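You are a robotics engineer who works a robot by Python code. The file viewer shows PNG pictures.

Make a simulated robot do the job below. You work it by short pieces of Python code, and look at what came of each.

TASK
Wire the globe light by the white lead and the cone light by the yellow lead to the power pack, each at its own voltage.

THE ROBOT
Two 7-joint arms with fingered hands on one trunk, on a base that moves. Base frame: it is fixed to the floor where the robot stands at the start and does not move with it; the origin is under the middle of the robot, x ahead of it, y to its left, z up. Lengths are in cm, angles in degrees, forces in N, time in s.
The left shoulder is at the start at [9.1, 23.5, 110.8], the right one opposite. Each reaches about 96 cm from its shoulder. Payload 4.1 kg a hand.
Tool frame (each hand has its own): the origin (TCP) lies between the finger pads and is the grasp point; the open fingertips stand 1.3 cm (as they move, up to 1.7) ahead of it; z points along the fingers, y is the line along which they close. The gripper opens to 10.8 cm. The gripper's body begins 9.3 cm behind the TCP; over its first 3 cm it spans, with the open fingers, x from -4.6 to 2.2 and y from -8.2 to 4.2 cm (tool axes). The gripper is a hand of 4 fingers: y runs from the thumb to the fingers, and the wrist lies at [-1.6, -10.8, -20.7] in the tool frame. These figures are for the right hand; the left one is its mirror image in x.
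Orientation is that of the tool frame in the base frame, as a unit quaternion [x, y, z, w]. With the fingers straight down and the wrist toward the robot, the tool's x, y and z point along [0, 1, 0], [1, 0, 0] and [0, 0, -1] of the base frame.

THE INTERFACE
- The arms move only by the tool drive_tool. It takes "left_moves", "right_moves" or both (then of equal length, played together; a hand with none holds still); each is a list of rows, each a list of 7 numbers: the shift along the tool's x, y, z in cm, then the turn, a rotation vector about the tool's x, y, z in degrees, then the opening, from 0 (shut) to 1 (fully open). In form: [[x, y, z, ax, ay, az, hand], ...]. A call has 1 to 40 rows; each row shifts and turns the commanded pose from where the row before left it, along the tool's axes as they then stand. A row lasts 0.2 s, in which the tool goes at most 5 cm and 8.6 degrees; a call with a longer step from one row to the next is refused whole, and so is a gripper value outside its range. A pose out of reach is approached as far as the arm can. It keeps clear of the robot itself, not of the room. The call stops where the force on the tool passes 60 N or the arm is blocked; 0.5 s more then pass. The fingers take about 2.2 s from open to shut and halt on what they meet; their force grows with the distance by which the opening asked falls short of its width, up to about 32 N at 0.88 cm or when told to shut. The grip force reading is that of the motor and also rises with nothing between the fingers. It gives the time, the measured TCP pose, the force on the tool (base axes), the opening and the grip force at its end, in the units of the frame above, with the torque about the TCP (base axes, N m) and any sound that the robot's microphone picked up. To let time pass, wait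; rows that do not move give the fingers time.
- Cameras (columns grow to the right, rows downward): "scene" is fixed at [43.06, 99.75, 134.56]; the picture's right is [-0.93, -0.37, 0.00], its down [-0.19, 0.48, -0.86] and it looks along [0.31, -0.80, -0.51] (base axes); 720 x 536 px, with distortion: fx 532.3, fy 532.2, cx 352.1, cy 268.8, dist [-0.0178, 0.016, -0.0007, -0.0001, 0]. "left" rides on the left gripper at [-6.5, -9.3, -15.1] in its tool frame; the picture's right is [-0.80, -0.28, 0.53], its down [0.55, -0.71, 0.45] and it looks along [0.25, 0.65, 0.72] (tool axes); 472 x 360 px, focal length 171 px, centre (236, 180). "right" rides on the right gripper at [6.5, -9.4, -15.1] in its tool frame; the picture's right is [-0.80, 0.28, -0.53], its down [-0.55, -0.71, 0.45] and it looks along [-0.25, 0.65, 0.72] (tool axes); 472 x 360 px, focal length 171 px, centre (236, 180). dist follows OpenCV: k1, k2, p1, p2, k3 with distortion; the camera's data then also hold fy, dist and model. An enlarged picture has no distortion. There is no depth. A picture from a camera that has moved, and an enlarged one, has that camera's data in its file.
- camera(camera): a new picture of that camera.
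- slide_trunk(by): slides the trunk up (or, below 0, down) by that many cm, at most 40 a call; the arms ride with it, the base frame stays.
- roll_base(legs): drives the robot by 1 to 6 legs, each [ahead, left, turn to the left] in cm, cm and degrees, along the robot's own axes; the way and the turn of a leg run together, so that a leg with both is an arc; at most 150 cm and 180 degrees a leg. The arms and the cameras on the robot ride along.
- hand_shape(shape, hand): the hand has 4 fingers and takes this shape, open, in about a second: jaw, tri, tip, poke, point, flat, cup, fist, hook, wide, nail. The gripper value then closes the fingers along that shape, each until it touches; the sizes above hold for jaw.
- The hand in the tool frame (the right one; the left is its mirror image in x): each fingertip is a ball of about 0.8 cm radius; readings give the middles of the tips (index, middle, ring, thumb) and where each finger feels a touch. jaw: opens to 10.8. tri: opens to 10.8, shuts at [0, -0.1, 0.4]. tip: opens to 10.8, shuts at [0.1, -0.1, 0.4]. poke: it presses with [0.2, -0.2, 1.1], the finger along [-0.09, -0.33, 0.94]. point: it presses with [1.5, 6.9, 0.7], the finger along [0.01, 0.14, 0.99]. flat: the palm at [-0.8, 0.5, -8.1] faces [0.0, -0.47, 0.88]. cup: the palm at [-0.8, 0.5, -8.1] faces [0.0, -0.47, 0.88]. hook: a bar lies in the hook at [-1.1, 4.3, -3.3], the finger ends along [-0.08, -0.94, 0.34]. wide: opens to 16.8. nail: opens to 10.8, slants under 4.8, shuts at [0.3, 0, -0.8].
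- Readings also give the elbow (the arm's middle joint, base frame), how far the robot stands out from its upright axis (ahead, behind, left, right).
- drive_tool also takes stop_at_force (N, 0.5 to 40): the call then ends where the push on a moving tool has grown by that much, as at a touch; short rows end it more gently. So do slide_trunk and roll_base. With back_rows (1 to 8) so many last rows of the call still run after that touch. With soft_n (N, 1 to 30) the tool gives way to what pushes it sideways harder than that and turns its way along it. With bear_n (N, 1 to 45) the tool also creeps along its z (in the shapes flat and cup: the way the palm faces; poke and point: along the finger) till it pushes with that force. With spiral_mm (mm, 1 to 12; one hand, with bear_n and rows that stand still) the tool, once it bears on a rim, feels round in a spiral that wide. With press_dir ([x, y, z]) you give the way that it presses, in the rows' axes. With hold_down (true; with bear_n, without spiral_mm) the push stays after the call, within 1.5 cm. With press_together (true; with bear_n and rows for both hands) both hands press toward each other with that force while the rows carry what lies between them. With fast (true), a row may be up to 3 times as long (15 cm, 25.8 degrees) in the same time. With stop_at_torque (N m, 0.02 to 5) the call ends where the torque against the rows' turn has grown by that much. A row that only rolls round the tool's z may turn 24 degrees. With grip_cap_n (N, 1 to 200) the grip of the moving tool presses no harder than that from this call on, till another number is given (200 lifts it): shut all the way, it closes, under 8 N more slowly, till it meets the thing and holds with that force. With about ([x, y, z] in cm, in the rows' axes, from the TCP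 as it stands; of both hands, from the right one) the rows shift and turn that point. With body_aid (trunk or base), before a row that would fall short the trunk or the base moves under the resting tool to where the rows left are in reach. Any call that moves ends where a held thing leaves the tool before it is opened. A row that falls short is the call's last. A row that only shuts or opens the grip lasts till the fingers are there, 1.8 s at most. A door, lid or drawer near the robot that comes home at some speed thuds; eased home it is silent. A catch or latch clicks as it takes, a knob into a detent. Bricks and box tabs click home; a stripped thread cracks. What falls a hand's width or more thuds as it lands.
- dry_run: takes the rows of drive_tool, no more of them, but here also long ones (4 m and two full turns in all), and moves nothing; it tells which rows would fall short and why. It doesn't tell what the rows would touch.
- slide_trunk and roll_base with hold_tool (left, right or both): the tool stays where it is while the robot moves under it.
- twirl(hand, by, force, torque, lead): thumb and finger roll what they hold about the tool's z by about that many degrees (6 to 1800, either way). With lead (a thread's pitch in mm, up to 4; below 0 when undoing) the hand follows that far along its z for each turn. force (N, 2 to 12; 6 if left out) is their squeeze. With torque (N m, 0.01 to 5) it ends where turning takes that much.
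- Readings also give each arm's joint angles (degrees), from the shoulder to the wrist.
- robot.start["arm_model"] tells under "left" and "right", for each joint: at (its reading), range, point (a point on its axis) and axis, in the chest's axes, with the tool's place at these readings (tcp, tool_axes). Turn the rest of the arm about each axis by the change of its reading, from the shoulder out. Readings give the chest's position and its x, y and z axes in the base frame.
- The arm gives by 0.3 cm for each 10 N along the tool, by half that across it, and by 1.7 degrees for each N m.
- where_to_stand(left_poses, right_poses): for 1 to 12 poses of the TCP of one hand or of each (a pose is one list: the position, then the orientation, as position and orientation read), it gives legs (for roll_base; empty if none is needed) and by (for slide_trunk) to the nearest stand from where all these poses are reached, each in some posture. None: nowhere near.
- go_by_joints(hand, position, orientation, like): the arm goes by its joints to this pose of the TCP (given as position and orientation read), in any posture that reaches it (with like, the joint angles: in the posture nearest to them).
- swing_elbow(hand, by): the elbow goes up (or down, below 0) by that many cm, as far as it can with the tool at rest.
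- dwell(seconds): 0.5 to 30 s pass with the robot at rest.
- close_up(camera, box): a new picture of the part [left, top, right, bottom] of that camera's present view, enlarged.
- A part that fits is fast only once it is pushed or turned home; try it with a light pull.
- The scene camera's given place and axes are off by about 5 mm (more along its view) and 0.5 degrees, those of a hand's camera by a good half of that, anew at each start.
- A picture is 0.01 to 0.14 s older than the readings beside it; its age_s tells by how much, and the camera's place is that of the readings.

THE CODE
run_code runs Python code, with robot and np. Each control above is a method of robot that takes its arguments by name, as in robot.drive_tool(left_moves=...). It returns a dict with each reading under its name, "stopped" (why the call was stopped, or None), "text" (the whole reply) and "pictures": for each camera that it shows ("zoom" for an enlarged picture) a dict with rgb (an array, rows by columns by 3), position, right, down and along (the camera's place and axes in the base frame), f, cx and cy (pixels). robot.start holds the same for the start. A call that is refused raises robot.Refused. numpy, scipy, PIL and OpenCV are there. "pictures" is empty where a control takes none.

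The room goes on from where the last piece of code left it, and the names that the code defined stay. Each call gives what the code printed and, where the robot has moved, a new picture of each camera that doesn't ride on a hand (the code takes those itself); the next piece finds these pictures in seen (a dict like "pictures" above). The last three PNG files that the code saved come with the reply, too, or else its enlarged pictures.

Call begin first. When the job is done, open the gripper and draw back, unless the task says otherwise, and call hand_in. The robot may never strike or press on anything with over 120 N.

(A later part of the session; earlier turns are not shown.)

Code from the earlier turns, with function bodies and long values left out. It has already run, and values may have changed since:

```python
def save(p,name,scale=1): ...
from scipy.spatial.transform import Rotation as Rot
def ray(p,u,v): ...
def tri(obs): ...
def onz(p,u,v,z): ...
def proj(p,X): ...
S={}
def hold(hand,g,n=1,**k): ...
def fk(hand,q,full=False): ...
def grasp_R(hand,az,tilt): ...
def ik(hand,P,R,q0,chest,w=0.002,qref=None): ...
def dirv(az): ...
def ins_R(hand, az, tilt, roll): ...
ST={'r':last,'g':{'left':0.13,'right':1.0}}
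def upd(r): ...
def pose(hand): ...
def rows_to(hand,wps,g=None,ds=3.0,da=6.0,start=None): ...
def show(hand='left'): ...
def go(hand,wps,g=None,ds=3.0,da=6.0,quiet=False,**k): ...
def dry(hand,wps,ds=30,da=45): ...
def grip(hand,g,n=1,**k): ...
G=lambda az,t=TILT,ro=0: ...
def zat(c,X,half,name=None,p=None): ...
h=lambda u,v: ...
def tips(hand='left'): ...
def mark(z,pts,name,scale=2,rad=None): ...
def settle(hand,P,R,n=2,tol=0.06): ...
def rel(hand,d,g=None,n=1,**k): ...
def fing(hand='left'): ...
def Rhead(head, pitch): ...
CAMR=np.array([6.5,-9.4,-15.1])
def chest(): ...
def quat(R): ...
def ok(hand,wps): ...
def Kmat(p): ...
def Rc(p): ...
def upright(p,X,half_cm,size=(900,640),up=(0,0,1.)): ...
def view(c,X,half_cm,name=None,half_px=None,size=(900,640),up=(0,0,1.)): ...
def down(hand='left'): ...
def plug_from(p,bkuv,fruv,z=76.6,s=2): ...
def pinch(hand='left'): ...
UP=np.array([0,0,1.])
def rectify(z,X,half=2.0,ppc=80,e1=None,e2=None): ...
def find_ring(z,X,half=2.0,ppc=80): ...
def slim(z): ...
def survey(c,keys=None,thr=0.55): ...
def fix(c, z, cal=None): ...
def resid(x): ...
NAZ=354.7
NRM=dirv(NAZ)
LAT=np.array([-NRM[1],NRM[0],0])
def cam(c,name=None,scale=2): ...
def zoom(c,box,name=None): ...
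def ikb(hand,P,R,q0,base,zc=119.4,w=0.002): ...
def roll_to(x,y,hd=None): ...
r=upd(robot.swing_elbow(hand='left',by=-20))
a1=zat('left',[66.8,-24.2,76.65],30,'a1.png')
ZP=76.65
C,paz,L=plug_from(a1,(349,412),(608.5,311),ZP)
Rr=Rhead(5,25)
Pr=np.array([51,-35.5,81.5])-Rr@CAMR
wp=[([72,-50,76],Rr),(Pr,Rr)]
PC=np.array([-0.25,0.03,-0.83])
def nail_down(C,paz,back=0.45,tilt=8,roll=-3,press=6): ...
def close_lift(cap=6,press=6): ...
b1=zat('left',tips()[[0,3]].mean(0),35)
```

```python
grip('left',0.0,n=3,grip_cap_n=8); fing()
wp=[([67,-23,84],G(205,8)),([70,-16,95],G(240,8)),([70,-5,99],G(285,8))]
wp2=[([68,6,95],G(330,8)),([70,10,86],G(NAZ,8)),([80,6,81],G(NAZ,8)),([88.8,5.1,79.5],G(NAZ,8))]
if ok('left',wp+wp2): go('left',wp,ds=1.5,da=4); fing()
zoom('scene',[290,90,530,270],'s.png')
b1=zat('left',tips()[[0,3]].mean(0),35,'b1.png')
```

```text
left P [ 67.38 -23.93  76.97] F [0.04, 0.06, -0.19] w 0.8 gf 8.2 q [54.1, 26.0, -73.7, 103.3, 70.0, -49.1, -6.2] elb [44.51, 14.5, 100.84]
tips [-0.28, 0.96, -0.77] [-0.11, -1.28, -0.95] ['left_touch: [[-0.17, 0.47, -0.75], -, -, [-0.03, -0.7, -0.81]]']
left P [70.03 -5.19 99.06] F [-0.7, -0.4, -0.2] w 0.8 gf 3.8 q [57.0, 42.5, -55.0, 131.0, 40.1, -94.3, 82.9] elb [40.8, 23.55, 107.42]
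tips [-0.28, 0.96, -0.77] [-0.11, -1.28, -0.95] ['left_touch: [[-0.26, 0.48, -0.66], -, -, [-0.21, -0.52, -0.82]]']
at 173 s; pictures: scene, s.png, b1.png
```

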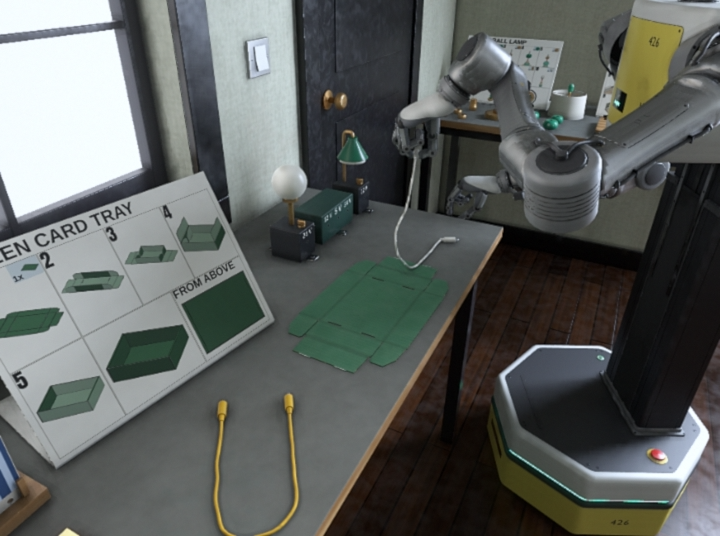

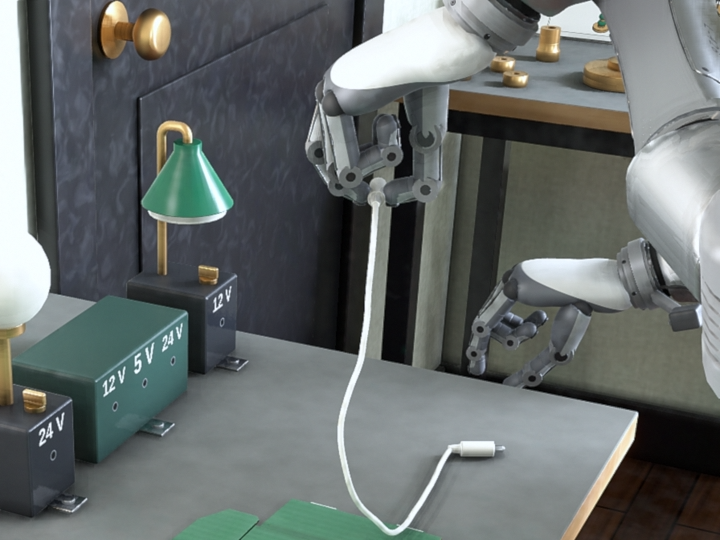

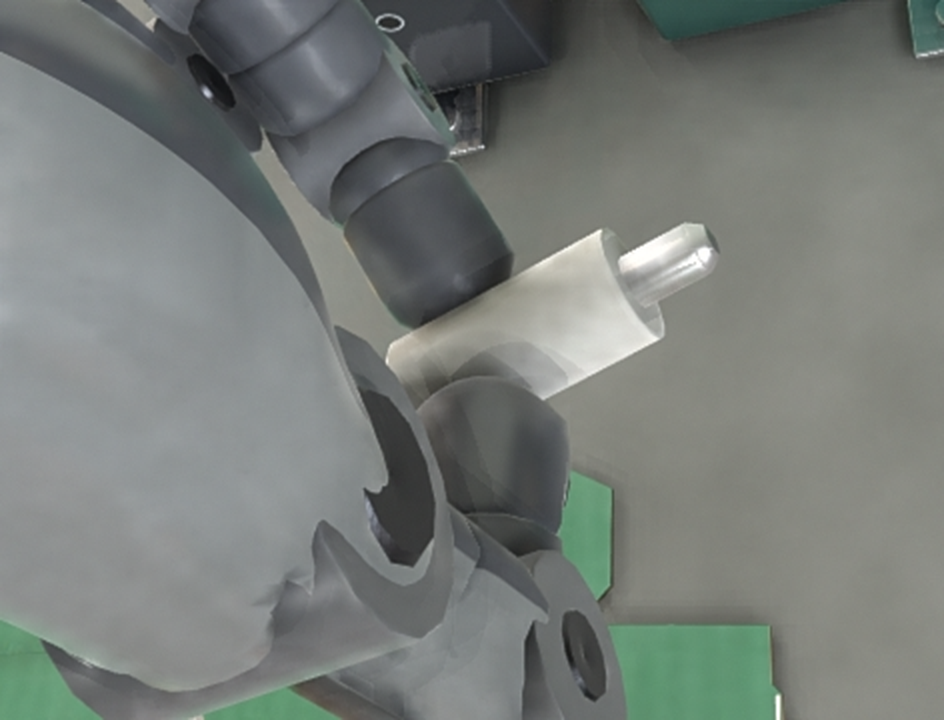

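```python
wp=[([70,3,95],G(330,8)),([74,6,87],G(NAZ,8)),([80,5.9,80],G(NAZ,8))]
if ok('left',wp): go('left',wp,ds=1.5,da=4); fing()
upd(robot.dwell(seconds=0.5)); show(); fing()
zoom('scene',[270,130,490,295],'s.png')
b1=zat('left',tips()[[0,3]].mean(0),35,'b1.png')
```

```text
left P [79.93  6.09 80.18] F [0.6, 0.7, -0.7] w 0.79 gf 7.9 q [65.5, 29.6, -82.8, 87.5, 41.2, -97.9, 142.4] elb [47.55, 16.02, 107.62]
tips [-0.28, 0.96, -0.77] [-0.11, -1.28, -0.95] ['left_touch: [[-0.31, 0.43, -0.63], -, -, [-0.27, -0.72, -0.84]]']
left P [79.9   6.11 80.19] F [-0.03, 0.28, -0.14] w 0.79 gf 7.9 q [65.5, 29.7, -82.9, 87.6, 41.1, -97.8, 142.5] elb [47.55, 16.02, 107.62]
tips [-0.28, 0.96, -0.77] [-0.11, -1.28, -0.95] ['left_touch: [[-0.3, 0.5, -0.7], -, -, [-0.25, -0.65, -0.84]]']
at 182 s; pictures: scene, s.png, b1.png
```

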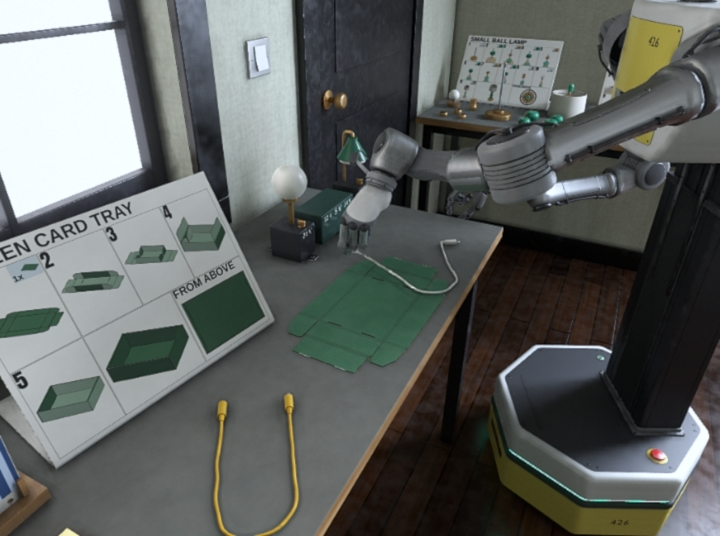

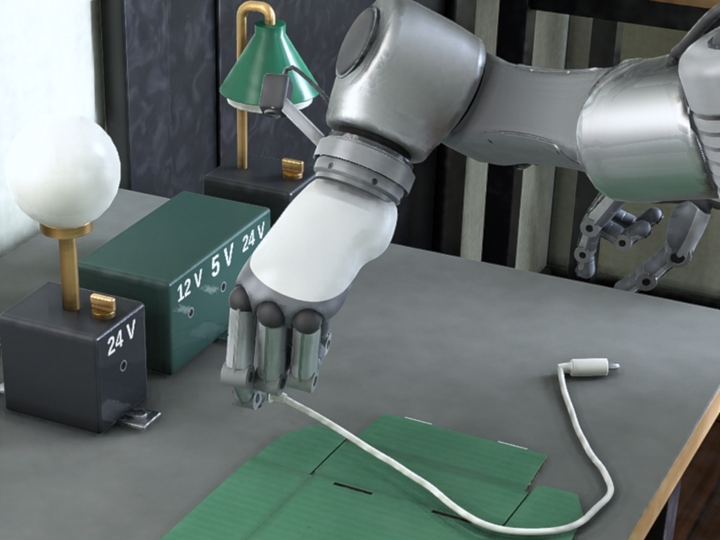

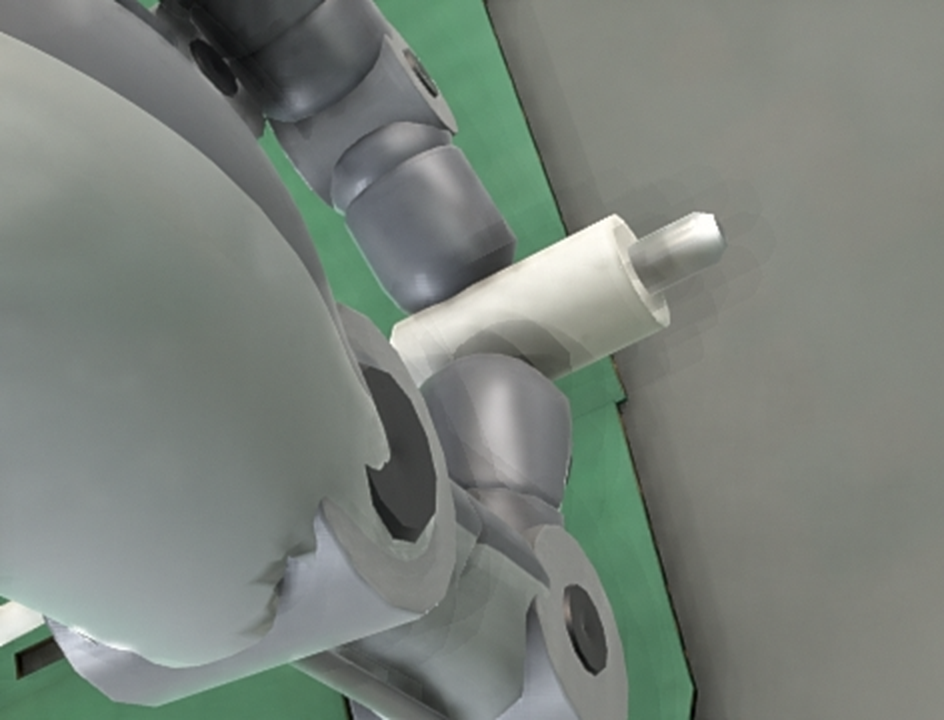

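```python
def rcam_to(Cc,head,pitch,via=[]):
    R=Rhead(head,pitch); P=np.array(Cc,float)-R@CAMR; print('tcp',P)
    wp=via+[(P,R)]
    if ok('right',wp): go('right',wp)
rcam_to([76,-48,83],55,30,via=[([74,-48,74],Rhead(20,25))])
upd(robot.dwell(seconds=0.5))
Xp=tips()[[0,3]].mean(0)
cam('right','c0.png')
vr=view('right',Xp+NRM*2,3,'v0.png')
vl=view('left',Xp+NRM*1.2,2.2,'v1.png',up=LAT)
```

```text
tcp [ 90.32 -38.88  74.62]
right P [ 90.49 -38.72  74.45] F [0.2, -0.2, 0.8] w 2.28 gf 0.0 q [18.0, 58.2, -49.8, 87.7, 7.4, 6.2, 48.0] elb [54.64, -74.58, 99.42]
at 186 s; pictures: scene, c0.png, v0.png, v1.png
```

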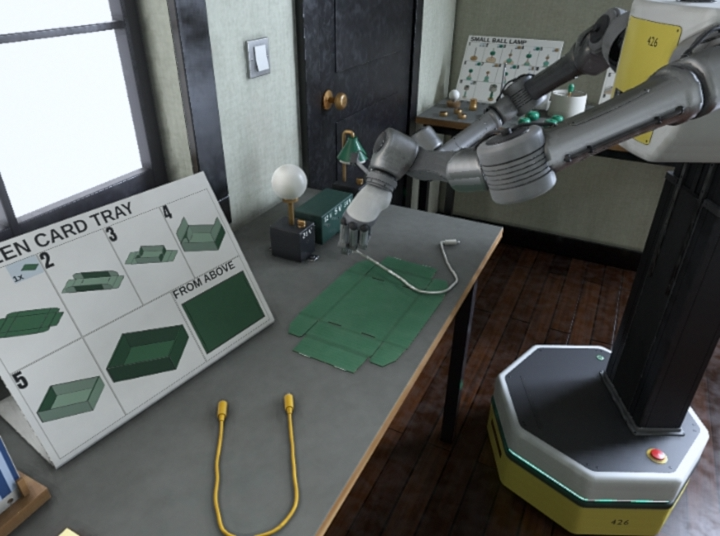

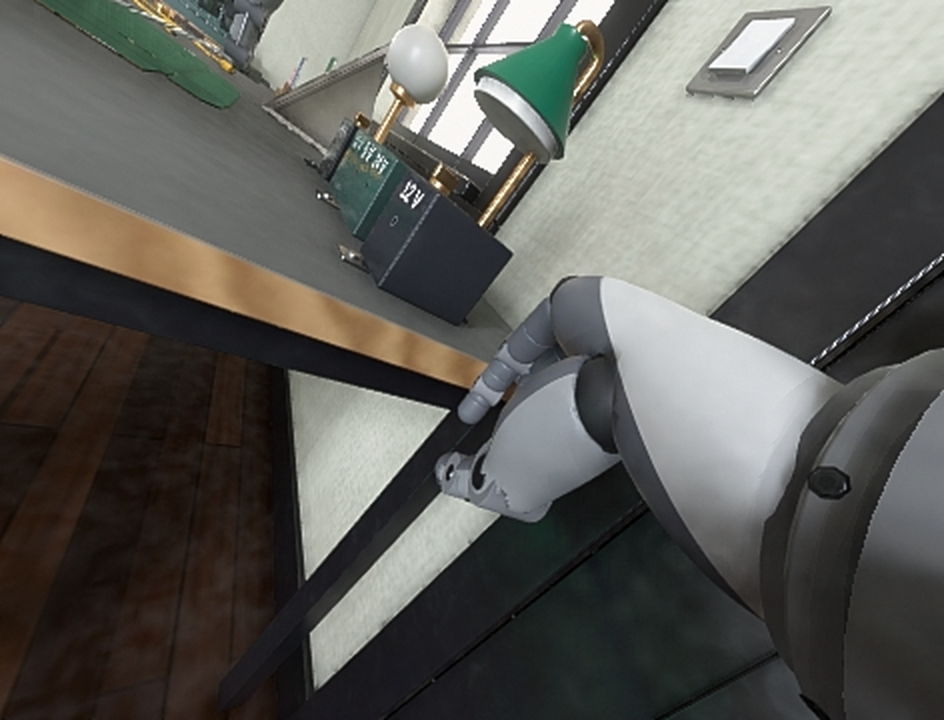

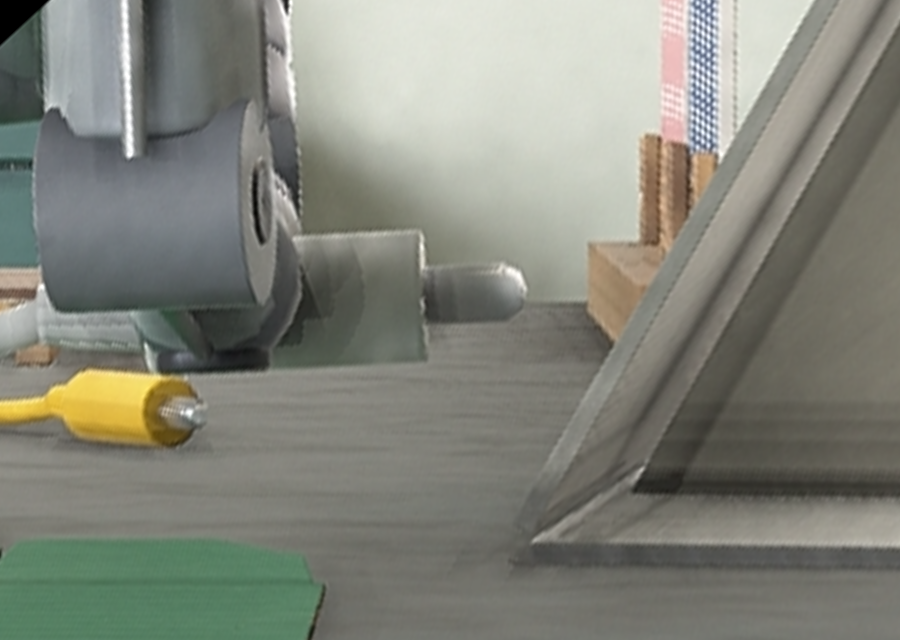

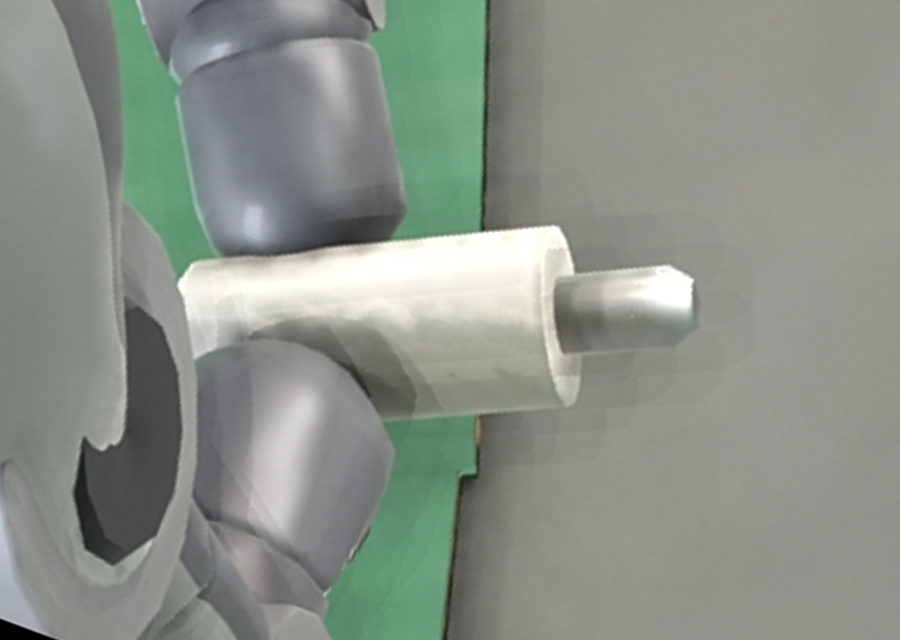

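```python
def axis2(va,a1_,a2_,vb,b1_,b2_):
    na=np.cross(ray(va,*a1_)[1],ray(va,*a2_)[1]); nb=np.cross(ray(vb,*b1_)[1],ray(vb,*b2_)[1])
    d=np.cross(na,nb); d/=np.linalg.norm(d)
    return d if d@NRM>0 else -d
def azel(d): return round(np.degrees(np.arctan2(d[1],d[0]))%360,1),round(np.degrees(np.arcsin(d[2])),1)
tipw,e=tri([(vr,527,291),(vl,695,305.5)]); shw,e2=tri([(vr,424,295),(vl,560,316)])
ax=axis2(vr,(150,307),(424,295),vl,(192,348),(560,316))
print(tipw,e,shw,e2,np.linalg.norm(tipw-shw),azel(ax))
P,R=pose('left'); TIP=R.T@(tipw-P); AX=R.T@ax; print('in tool',TIP,AX,'pinch',pinch())
def align_R(R0,axw):
    v=np.cross(axw,NRM); return Rot.from_rotvec(v/np.linalg.norm(v)*np.arcsin(np.linalg.norm(v))).as_matrix()@R0
Ri=align_R(R,ax); print('tool z',Ri[:,2],'tilt',np.degrees(np.arcsin(Ri[:,2]@NRM)))
def tip_to(X,R,**k): return go('left',[(np.array(X)-R@TIP,R)],**k)
T=S['globe']
tip_to(T-4*NRM,Ri,ds=1.5); tip_to(T-1.5*NRM,Ri,ds=0.6,stop_at_force=4)
upd(robot.dwell(seconds=0.5))
def tipnow(): P,R=pose('left'); return P+R@TIP
def err(T): d=tipnow()-T; return np.array([d@NRM,d@LAT,d[2]])
print(err(T))
vr=view('right',T-NRM*1,3); mark(vr,[T,tipnow()],'v0.png',1)
vl=view('left',T-NRM*2,2.5,up=LAT); mark(vl,[T,tipnow()],'v1.png',1)
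zoom('scene',[250,140,410,260],'s.png');
```

```text
[82.77  5.44 81.16] [0.1 0.1] [81.85  5.6  81.11] [0.12 0.12] 0.9413916201195701 (np.float64(351.7), np.float64(2.6))
in tool [-3.03 -0.42 -0.7 ] [-0.99 -0.05  0.09] pinch [-0.21 -0.17 -0.82]
tool z [ 0.09  0.   -1.  ] tilt 5.403375313342604
left P [84.09  5.77 79.26] F [-0.2, -0.3, -0.6] w 0.79 gf 8.3 q [68.5, 22.2, -83.3, 72.2, 45.4, -95.2, 138.2] elb [50.53, 11.56, 107.91]
left P [86.25  5.45 79.41] F [0.4, -0.6, -0.7] w 0.8 gf 7.7 q [69.9, 18.5, -83.7, 64.3, 45.7, -92.8, 135.3] elb [51.72, 9.18, 108.08]
[-1.61 -0.16  0.1 ]
at 190 s; pictures: scene, v0.png, v1.png, s.png
```

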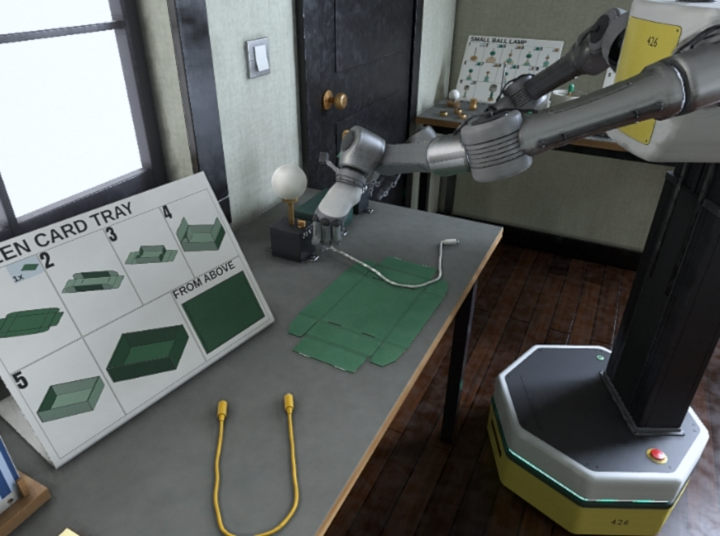

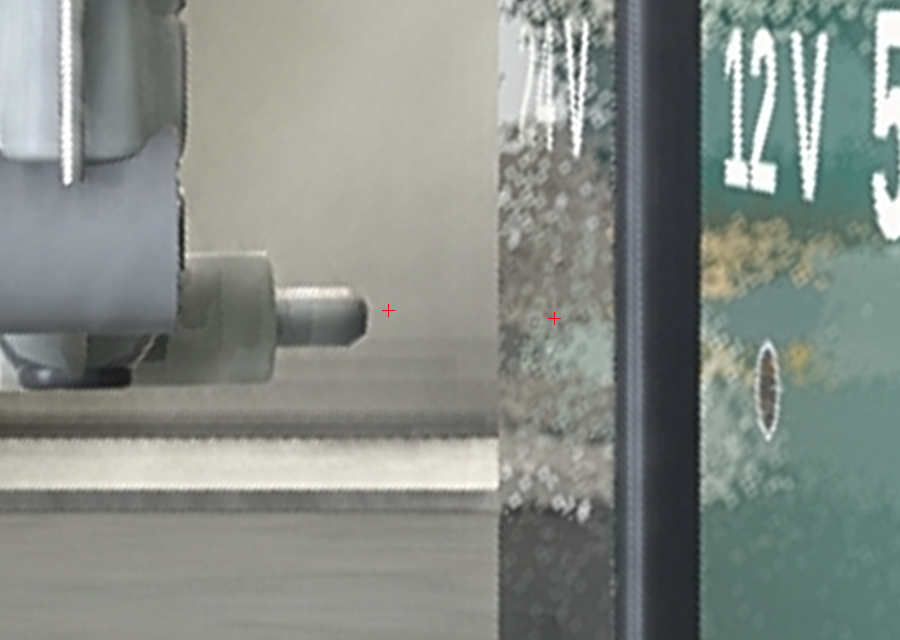

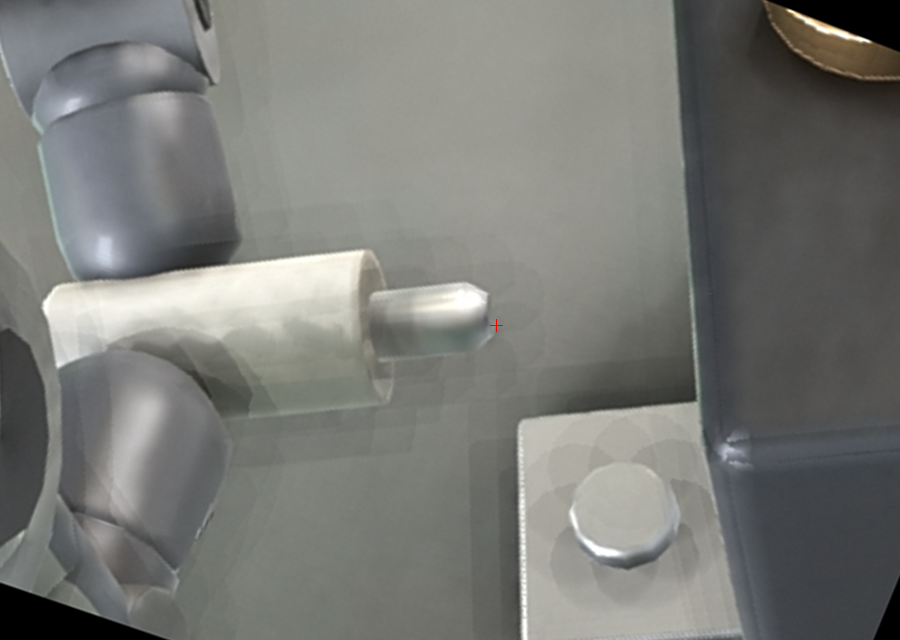

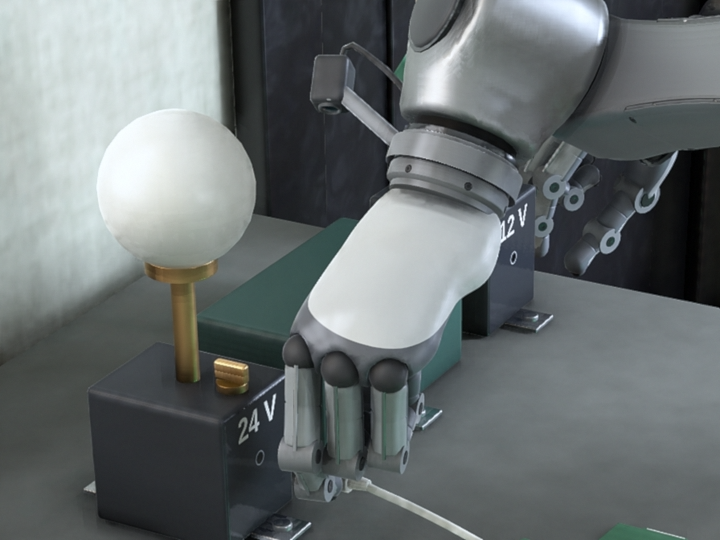

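```python
print(proj(vr,S['p12']))
def step(a,l=0,z=0,n=1,**k):
    r=rel('left',a*NRM+l*LAT+z*UP,n=n,**k); print('   err',err(T)); return r
def look(T,half=2.5):
    vr=view('right',T-NRM*1,half); mark(vr,[T,tipnow()],'v0.png',1)
    vl=view('left',T-NRM*1.5,half,up=LAT); mark(vl,[T,tipnow()],'v1.png',1)
    return vr,vl
def force(): 
    r=upd(robot.dwell(seconds=0.6)); f=np.array(r['left_mean force']); print('   force n,l,z',np.array([f@NRM,f@LAT,f[2]]),'gf',r['left_gripper_force'],'w',r['left_gripper_width'],'err',err(T)); sounds(r)
def sounds(r):
    for l in r['text'].split('\n'):
        if 'sound' in l or 'click' in l or 'thud' in l: print('   ',l)
step(1.2,0.08,-0.04,n=4,stop_at_force=3); force()
vr,vl=look(T)
```

```text
[773.46 392.76]
left P [87.42  5.65 79.46] F [0.2, 0.6, -0.5] w 0.84 gf 7.8 q [70.6, 16.5, -83.8, 59.6, 46.0, -91.1, 133.4] elb [52.3, 7.92, 107.87]
   err [-0.46  0.15  0.16]
   force n,l,z [-0.16 -0.01  0.1 ] gf 7.8 w 0.83 err [-0.46  0.13  0.16]
at 192 s; pictures: scene, v0.png, v1.png
```

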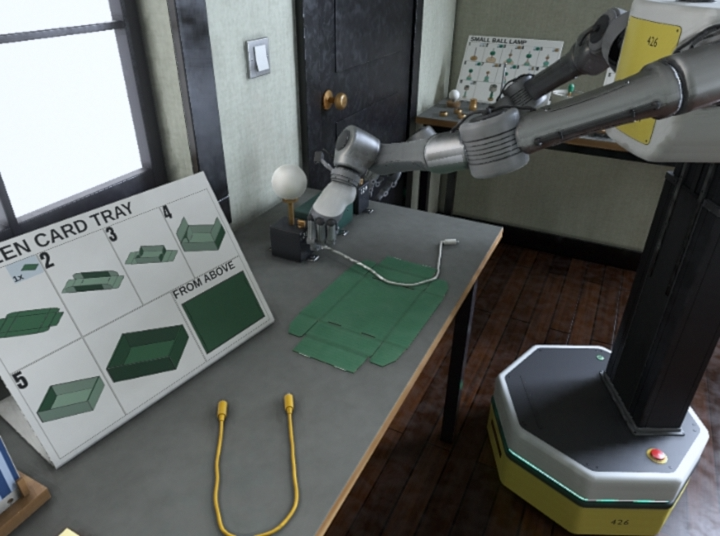

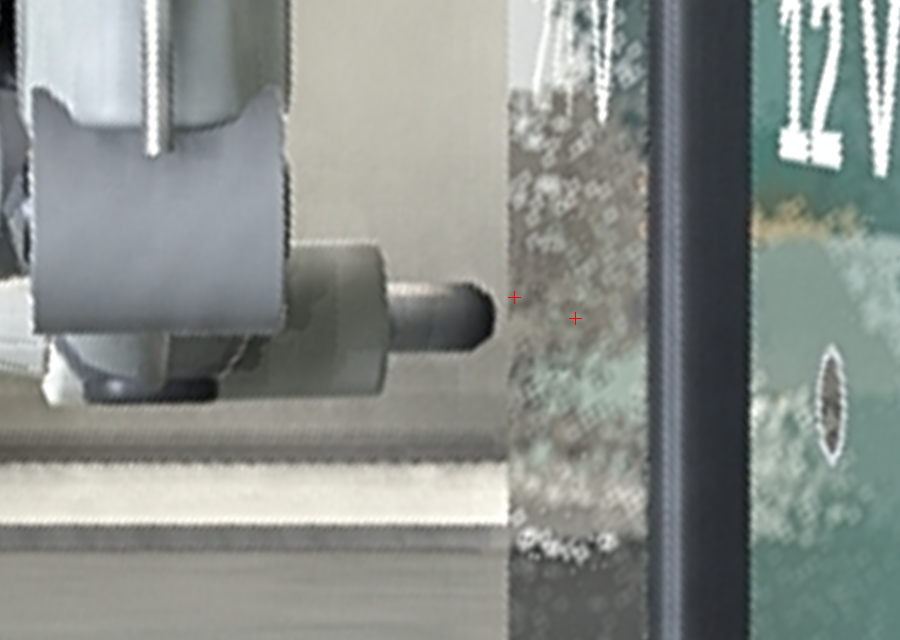

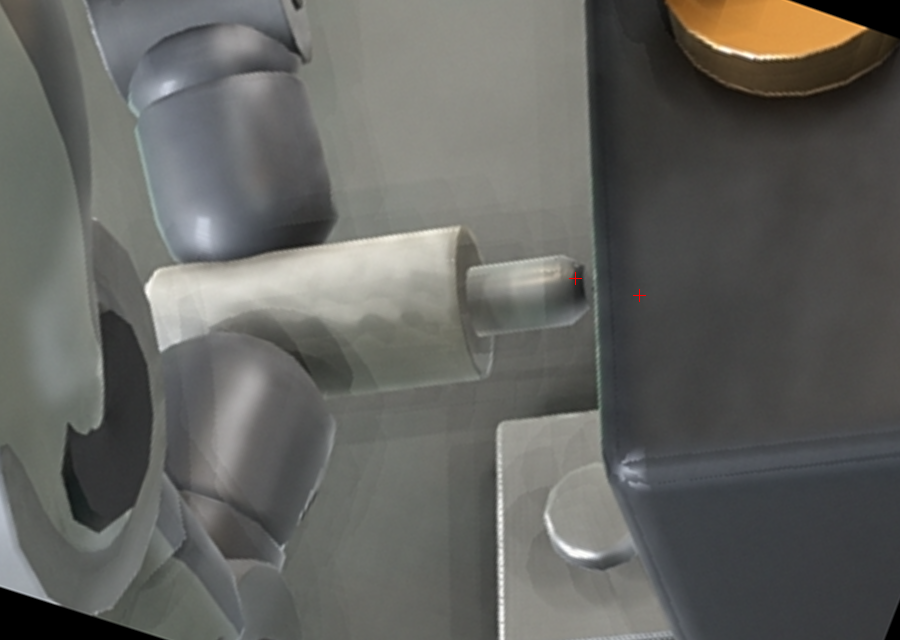

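```python
r=step(1.0,-0.03,0,n=12,stop_at_force=3); sounds(r); force(); fing()
vr,vl=look(T)
```

```text
STOPPED: stopped in row 12 (left hand): the force on the tool changed by as much as was asked; the commanded pose now lies on the row's line, as far along as the tool got
left P [88.26  5.49 79.37] F [-2.6, -0.5, 0.1] w 0.84 gf 7.8 q [71.1, 14.6, -83.9, 55.9, 46.4, -89.9, 132.0] elb [52.97, 6.54, 108.22]
   err [0.39 0.07 0.07]
   force n,l,z [-2.52 -0.23  0.12] gf 7.9 w 0.85 err [0.4  0.07 0.07]
tips [-0.28, 0.96, -0.77] [-0.05, -1.27, -0.91] ['left_touch: [[-0.19, 0.41, -0.78], -, -, [-0.26, -0.74, -0.84]]']
at 196 s; pictures: scene, v0.png, v1.png
```

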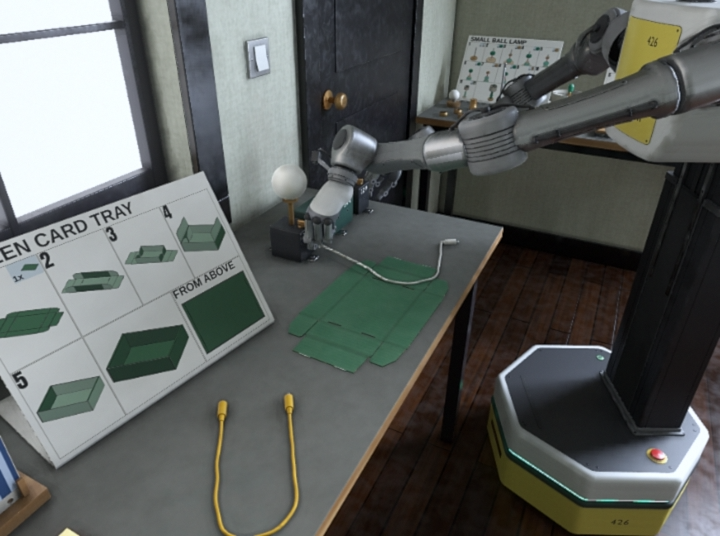

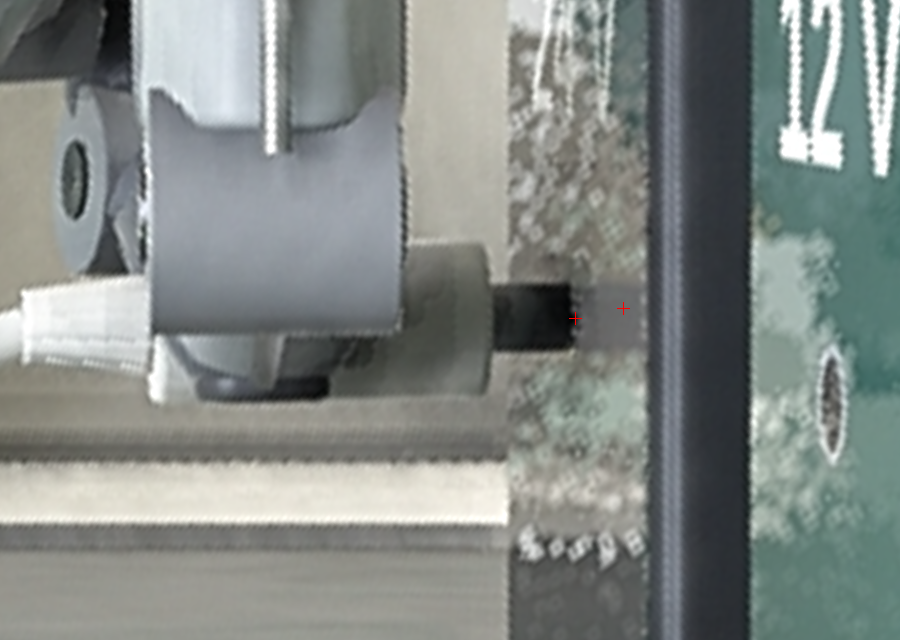

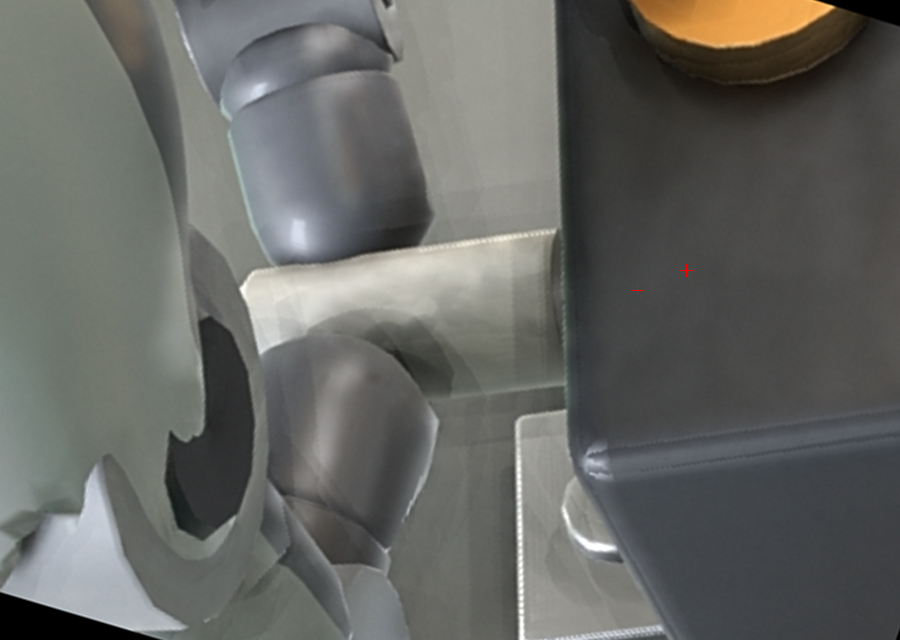

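```python
grip('left',0.0,n=4,grip_cap_n=14); fing()
r=step(0.9,0,0,n=12,stop_at_force=9); sounds(r); force(); fing()
vr,vl=look(T)
```

```text
left P [88.27  5.47 79.37] F [-1.86, -0.47, 0.28] w 0.76 gf 14.0 q [71.1, 14.6, -83.9, 55.9, 46.4, -89.9, 132.0] elb [52.97, 6.54, 108.22]
tips [-0.35, 0.98, -0.8] [-0.21, -1.15, -0.97] ['left_touch: [[-0.17, 0.5, -0.72], -, -, [-0.22, -0.75, -0.73]]']
left P [88.84  5.4  79.5 ] F [-10.2, -0.3, 0.4] w 0.74 gf 13.9 q [71.5, 13.1, -84.0, 52.4, 46.7, -88.6, 130.5] elb [53.16, 5.48, 108.22]
   err [0.97 0.03 0.2 ]
   force n,l,z [-10.28  -1.21   1.57] gf 13.9 w 0.74 err [0.97 0.03 0.2 ]
tips [-0.35, 0.98, -0.8] [-0.15, -1.22, -0.96] ['left_touch: [[-0.23, 0.43, -0.58], -, -, [-0.03, -0.76, -0.45]]']
at 201 s; pictures: scene, v0.png, v1.png
```

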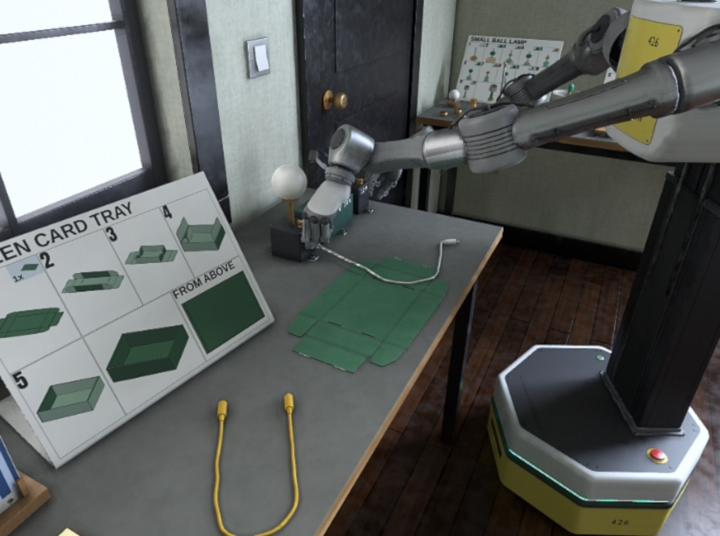

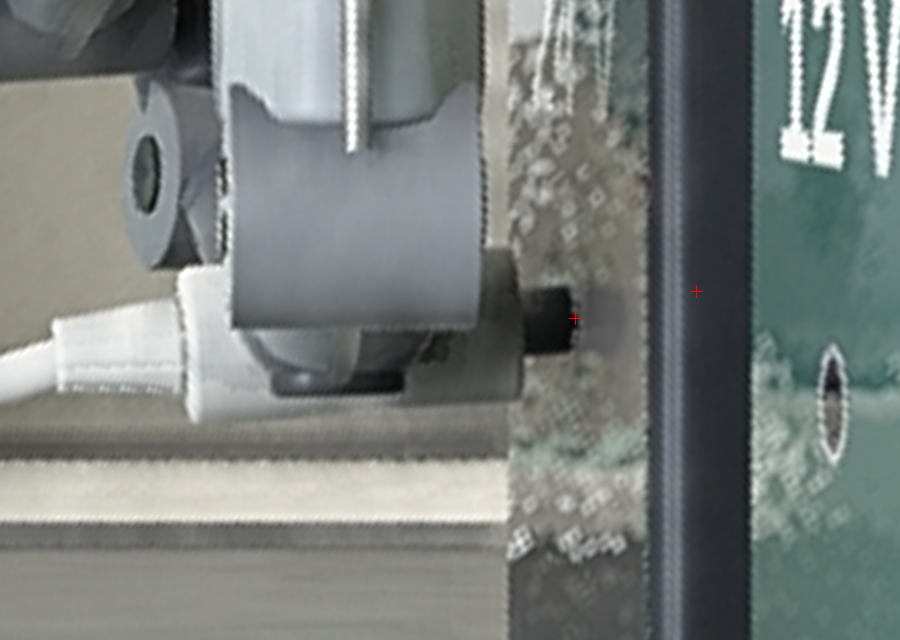

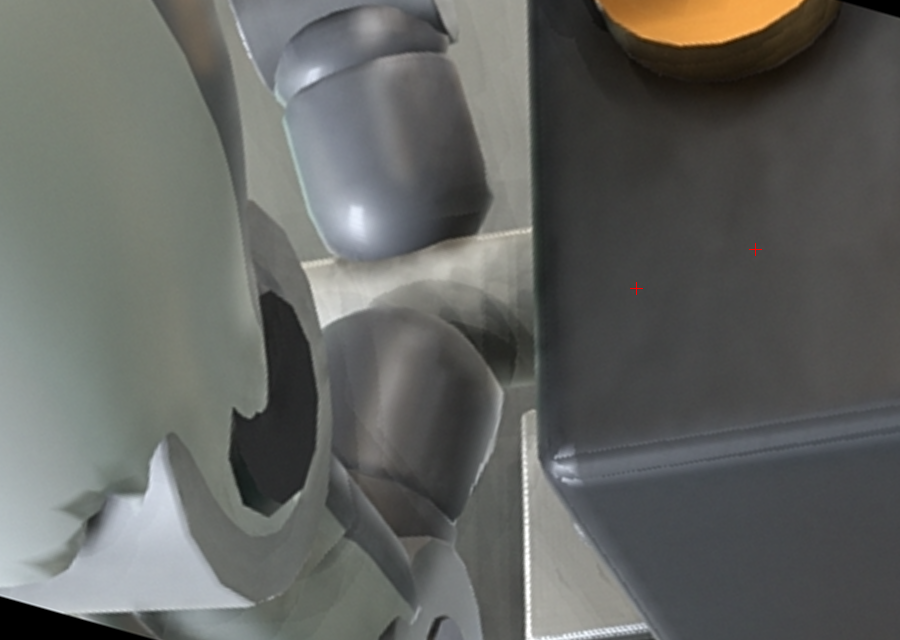

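```python
step(-0.25,0,0,n=3); force()
grip('left',0.19); force()
vr,vl=look(T)
```

```text
left P [88.79  5.35 79.46] F [-4.4, -0.5, 2.6] w 0.71 gf 14.5 q [71.5, 13.3, -83.8, 53.0, 46.7, -89.0, 130.6] elb [53.09, 5.46, 108.15]
   err [ 0.93 -0.01  0.15]
   force n,l,z [-3.09 -0.23  2.27] gf 14.1 w 0.71 err [ 0.93 -0.01  0.14]
left P [88.79  5.43 79.33] F [-0.93, 0.14, 1.3] w 2.26 gf 0.0 q [71.5, 13.2, -83.8, 52.7, 46.9, -89.0, 130.4] elb [53.02, 5.33, 107.93]
   force n,l,z [0.14 0.27 0.16] gf 0.0 w 2.25 err [0.93 0.08 0.01]
at 205 s; pictures: scene, v0.png, v1.png
```

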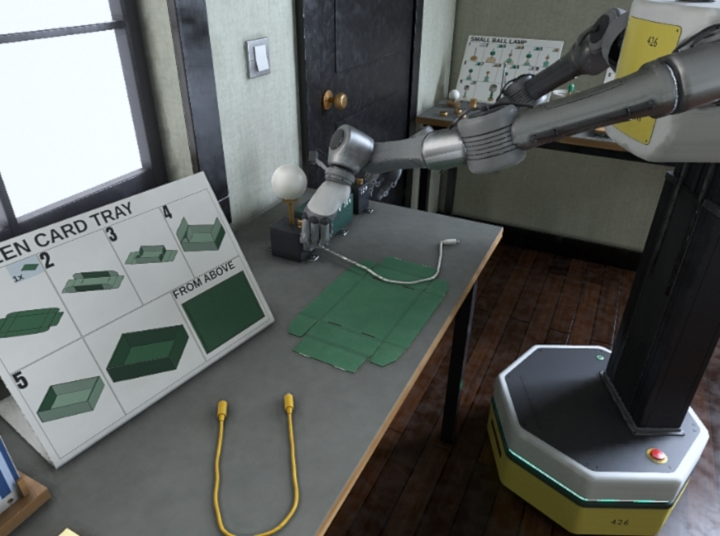

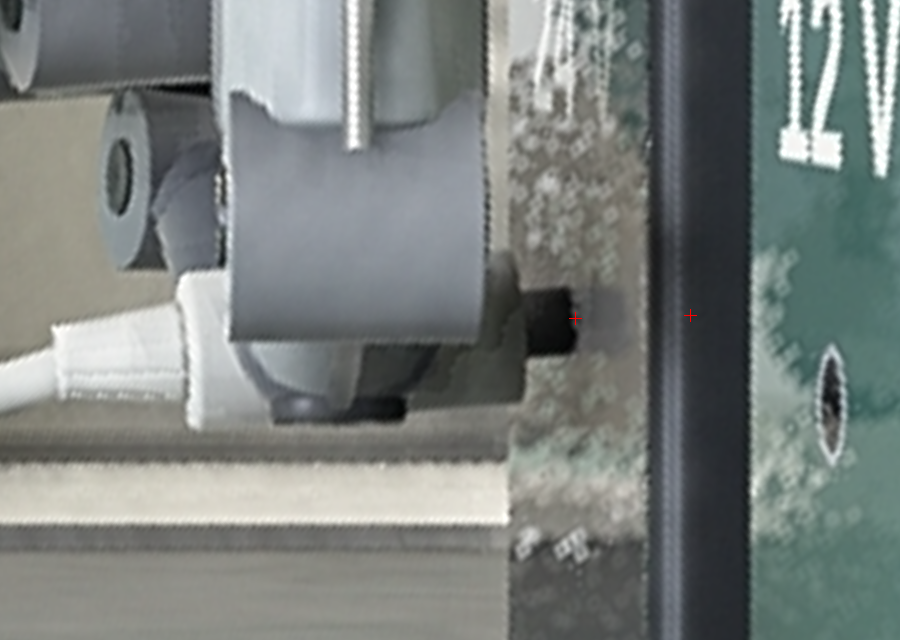

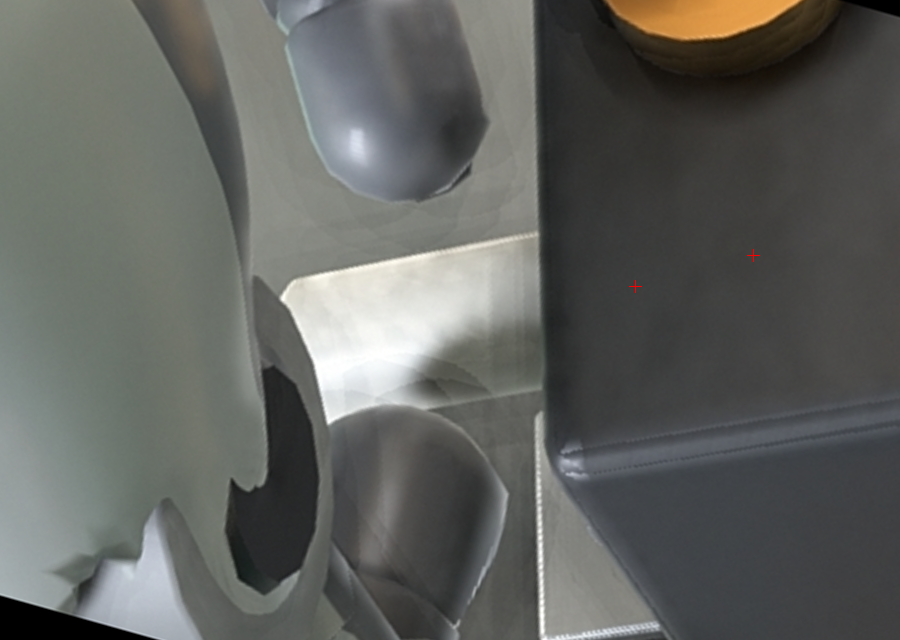

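```python
step(-1.8,0,-0.4,n=3); 
grip('left',0.0,n=4,grip_cap_n=8); force(); fing()
vr,vl=look(T-NRM*1.0)
```

```text
left P [86.96  5.64 78.9 ] F [0.1, -0.2, -0.4] w 2.25 gf 0.0 q [69.7, 16.5, -83.1, 60.0, 45.3, -91.5, 133.2] elb [52.1, 8.02, 107.63]
   err [-0.91  0.11 -0.43]
left P [86.94  5.59 78.93] F [-0.96, -0.2, 0.14] w 0.0 gf 7.8 q [69.8, 16.5, -83.1, 60.0, 45.3, -91.5, 133.2] elb [52.1, 8.02, 107.63]
   force n,l,z [-1.69 -0.54  0.17] gf 7.9 w 0.0 err [-0.93  0.06 -0.4 ]
tips [-0.39, 0.63, -0.7] [-0.14, -1.08, -0.79] ['left_touch: [[-0.45, 0.22, -0.75], -, -, [-0.32, -0.41, -0.81]]']
at 209 s; pictures: scene, v0.png, v1.png
```

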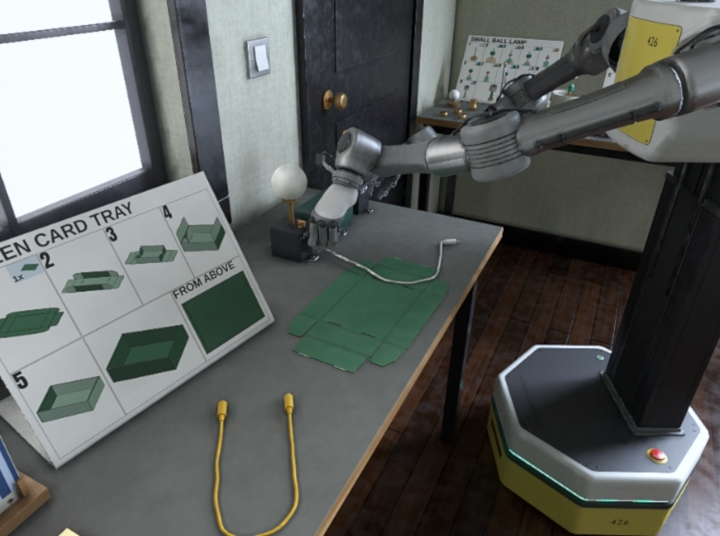

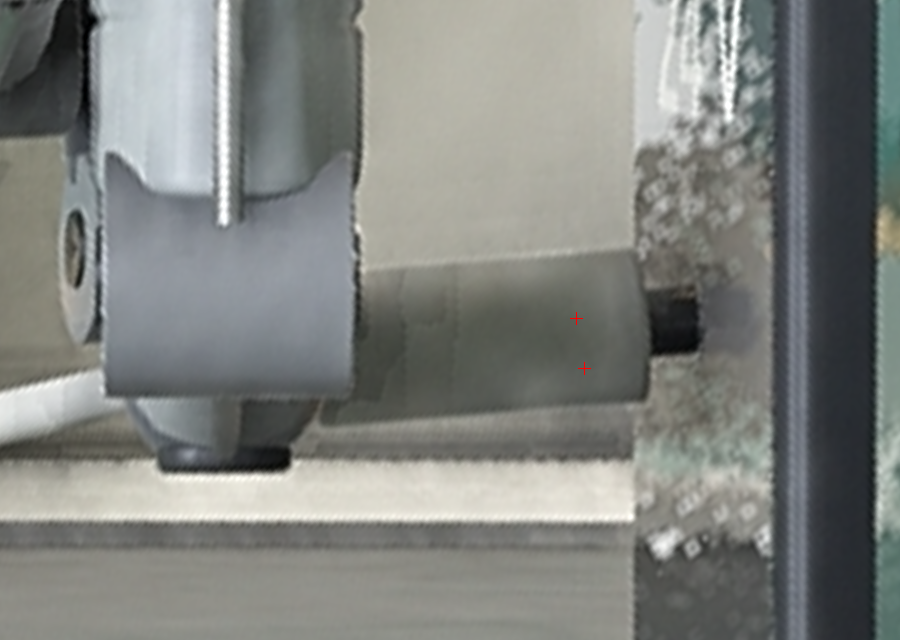

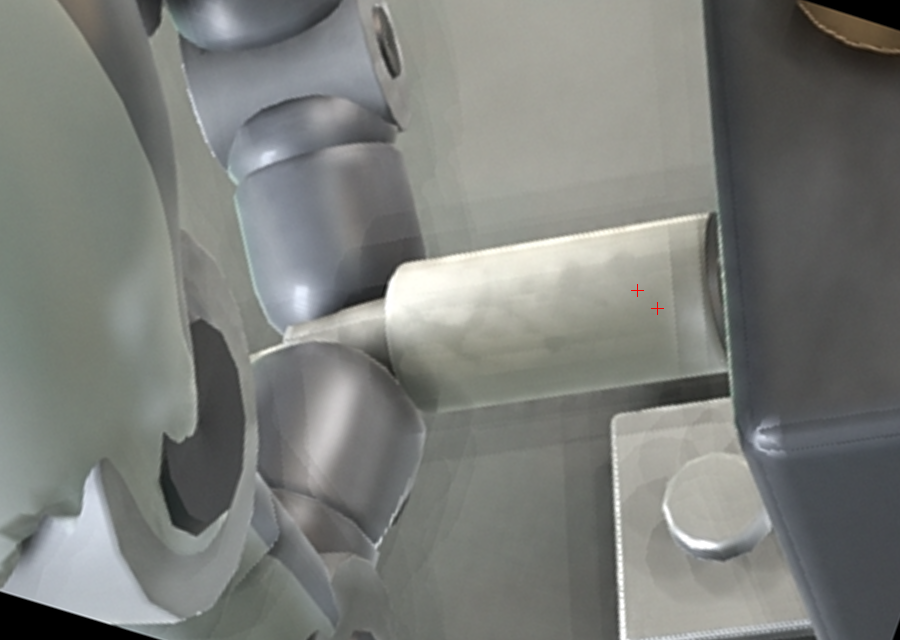

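```python
grip('left',0.0,n=3,grip_cap_n=16)
step(0,0,0.27,n=3); force()
view('right',T-NRM*2,2.5,'v2.png')
r=step(0.8,0,0,n=10,stop_at_force=13); sounds(r); force(); fing()
vr,vl=look(T-NRM*1.0)
```

```text
left P [86.93  5.61 78.91] F [-1.91, -0.47, -0.15] w 0.0 gf 16.2 q [69.7, 16.5, -83.1, 60.0, 45.3, -91.5, 133.2] elb [52.1, 8.02, 107.63]
left P [87.06  5.4  79.19] F [-2.5, 1.0, -0.8] w 0.0 gf 15.9 q [69.9, 16.7, -82.9, 60.6, 45.3, -92.0, 133.2] elb [52.22, 7.9, 107.9]
   err [-0.79 -0.12 -0.14]
   force n,l,z [-1.91  0.2  -0.6 ] gf 15.9 w 0.0 err [-0.79 -0.12 -0.13]
left P [87.51  5.35 79.16] F [-13.7, -0.3, -0.4] w 0.0 gf 16.3 q [70.3, 15.3, -83.0, 57.3, 45.7, -90.7, 131.9] elb [52.58, 6.98, 107.57]
   err [-0.34 -0.13 -0.17]
   force n,l,z [-13.34  -1.36   0.12] gf 16.3 w 0.0 err [-0.34 -0.12 -0.17]
tips [-0.39, 0.63, -0.7] [-0.19, -0.87, -0.95] ['left_touch: [[-0.4, 0.31, -0.79], -, -, [-0.29, -0.4, -0.85]]']
at 214 s; pictures: scene, v2.png, v0.png, v1.png
```

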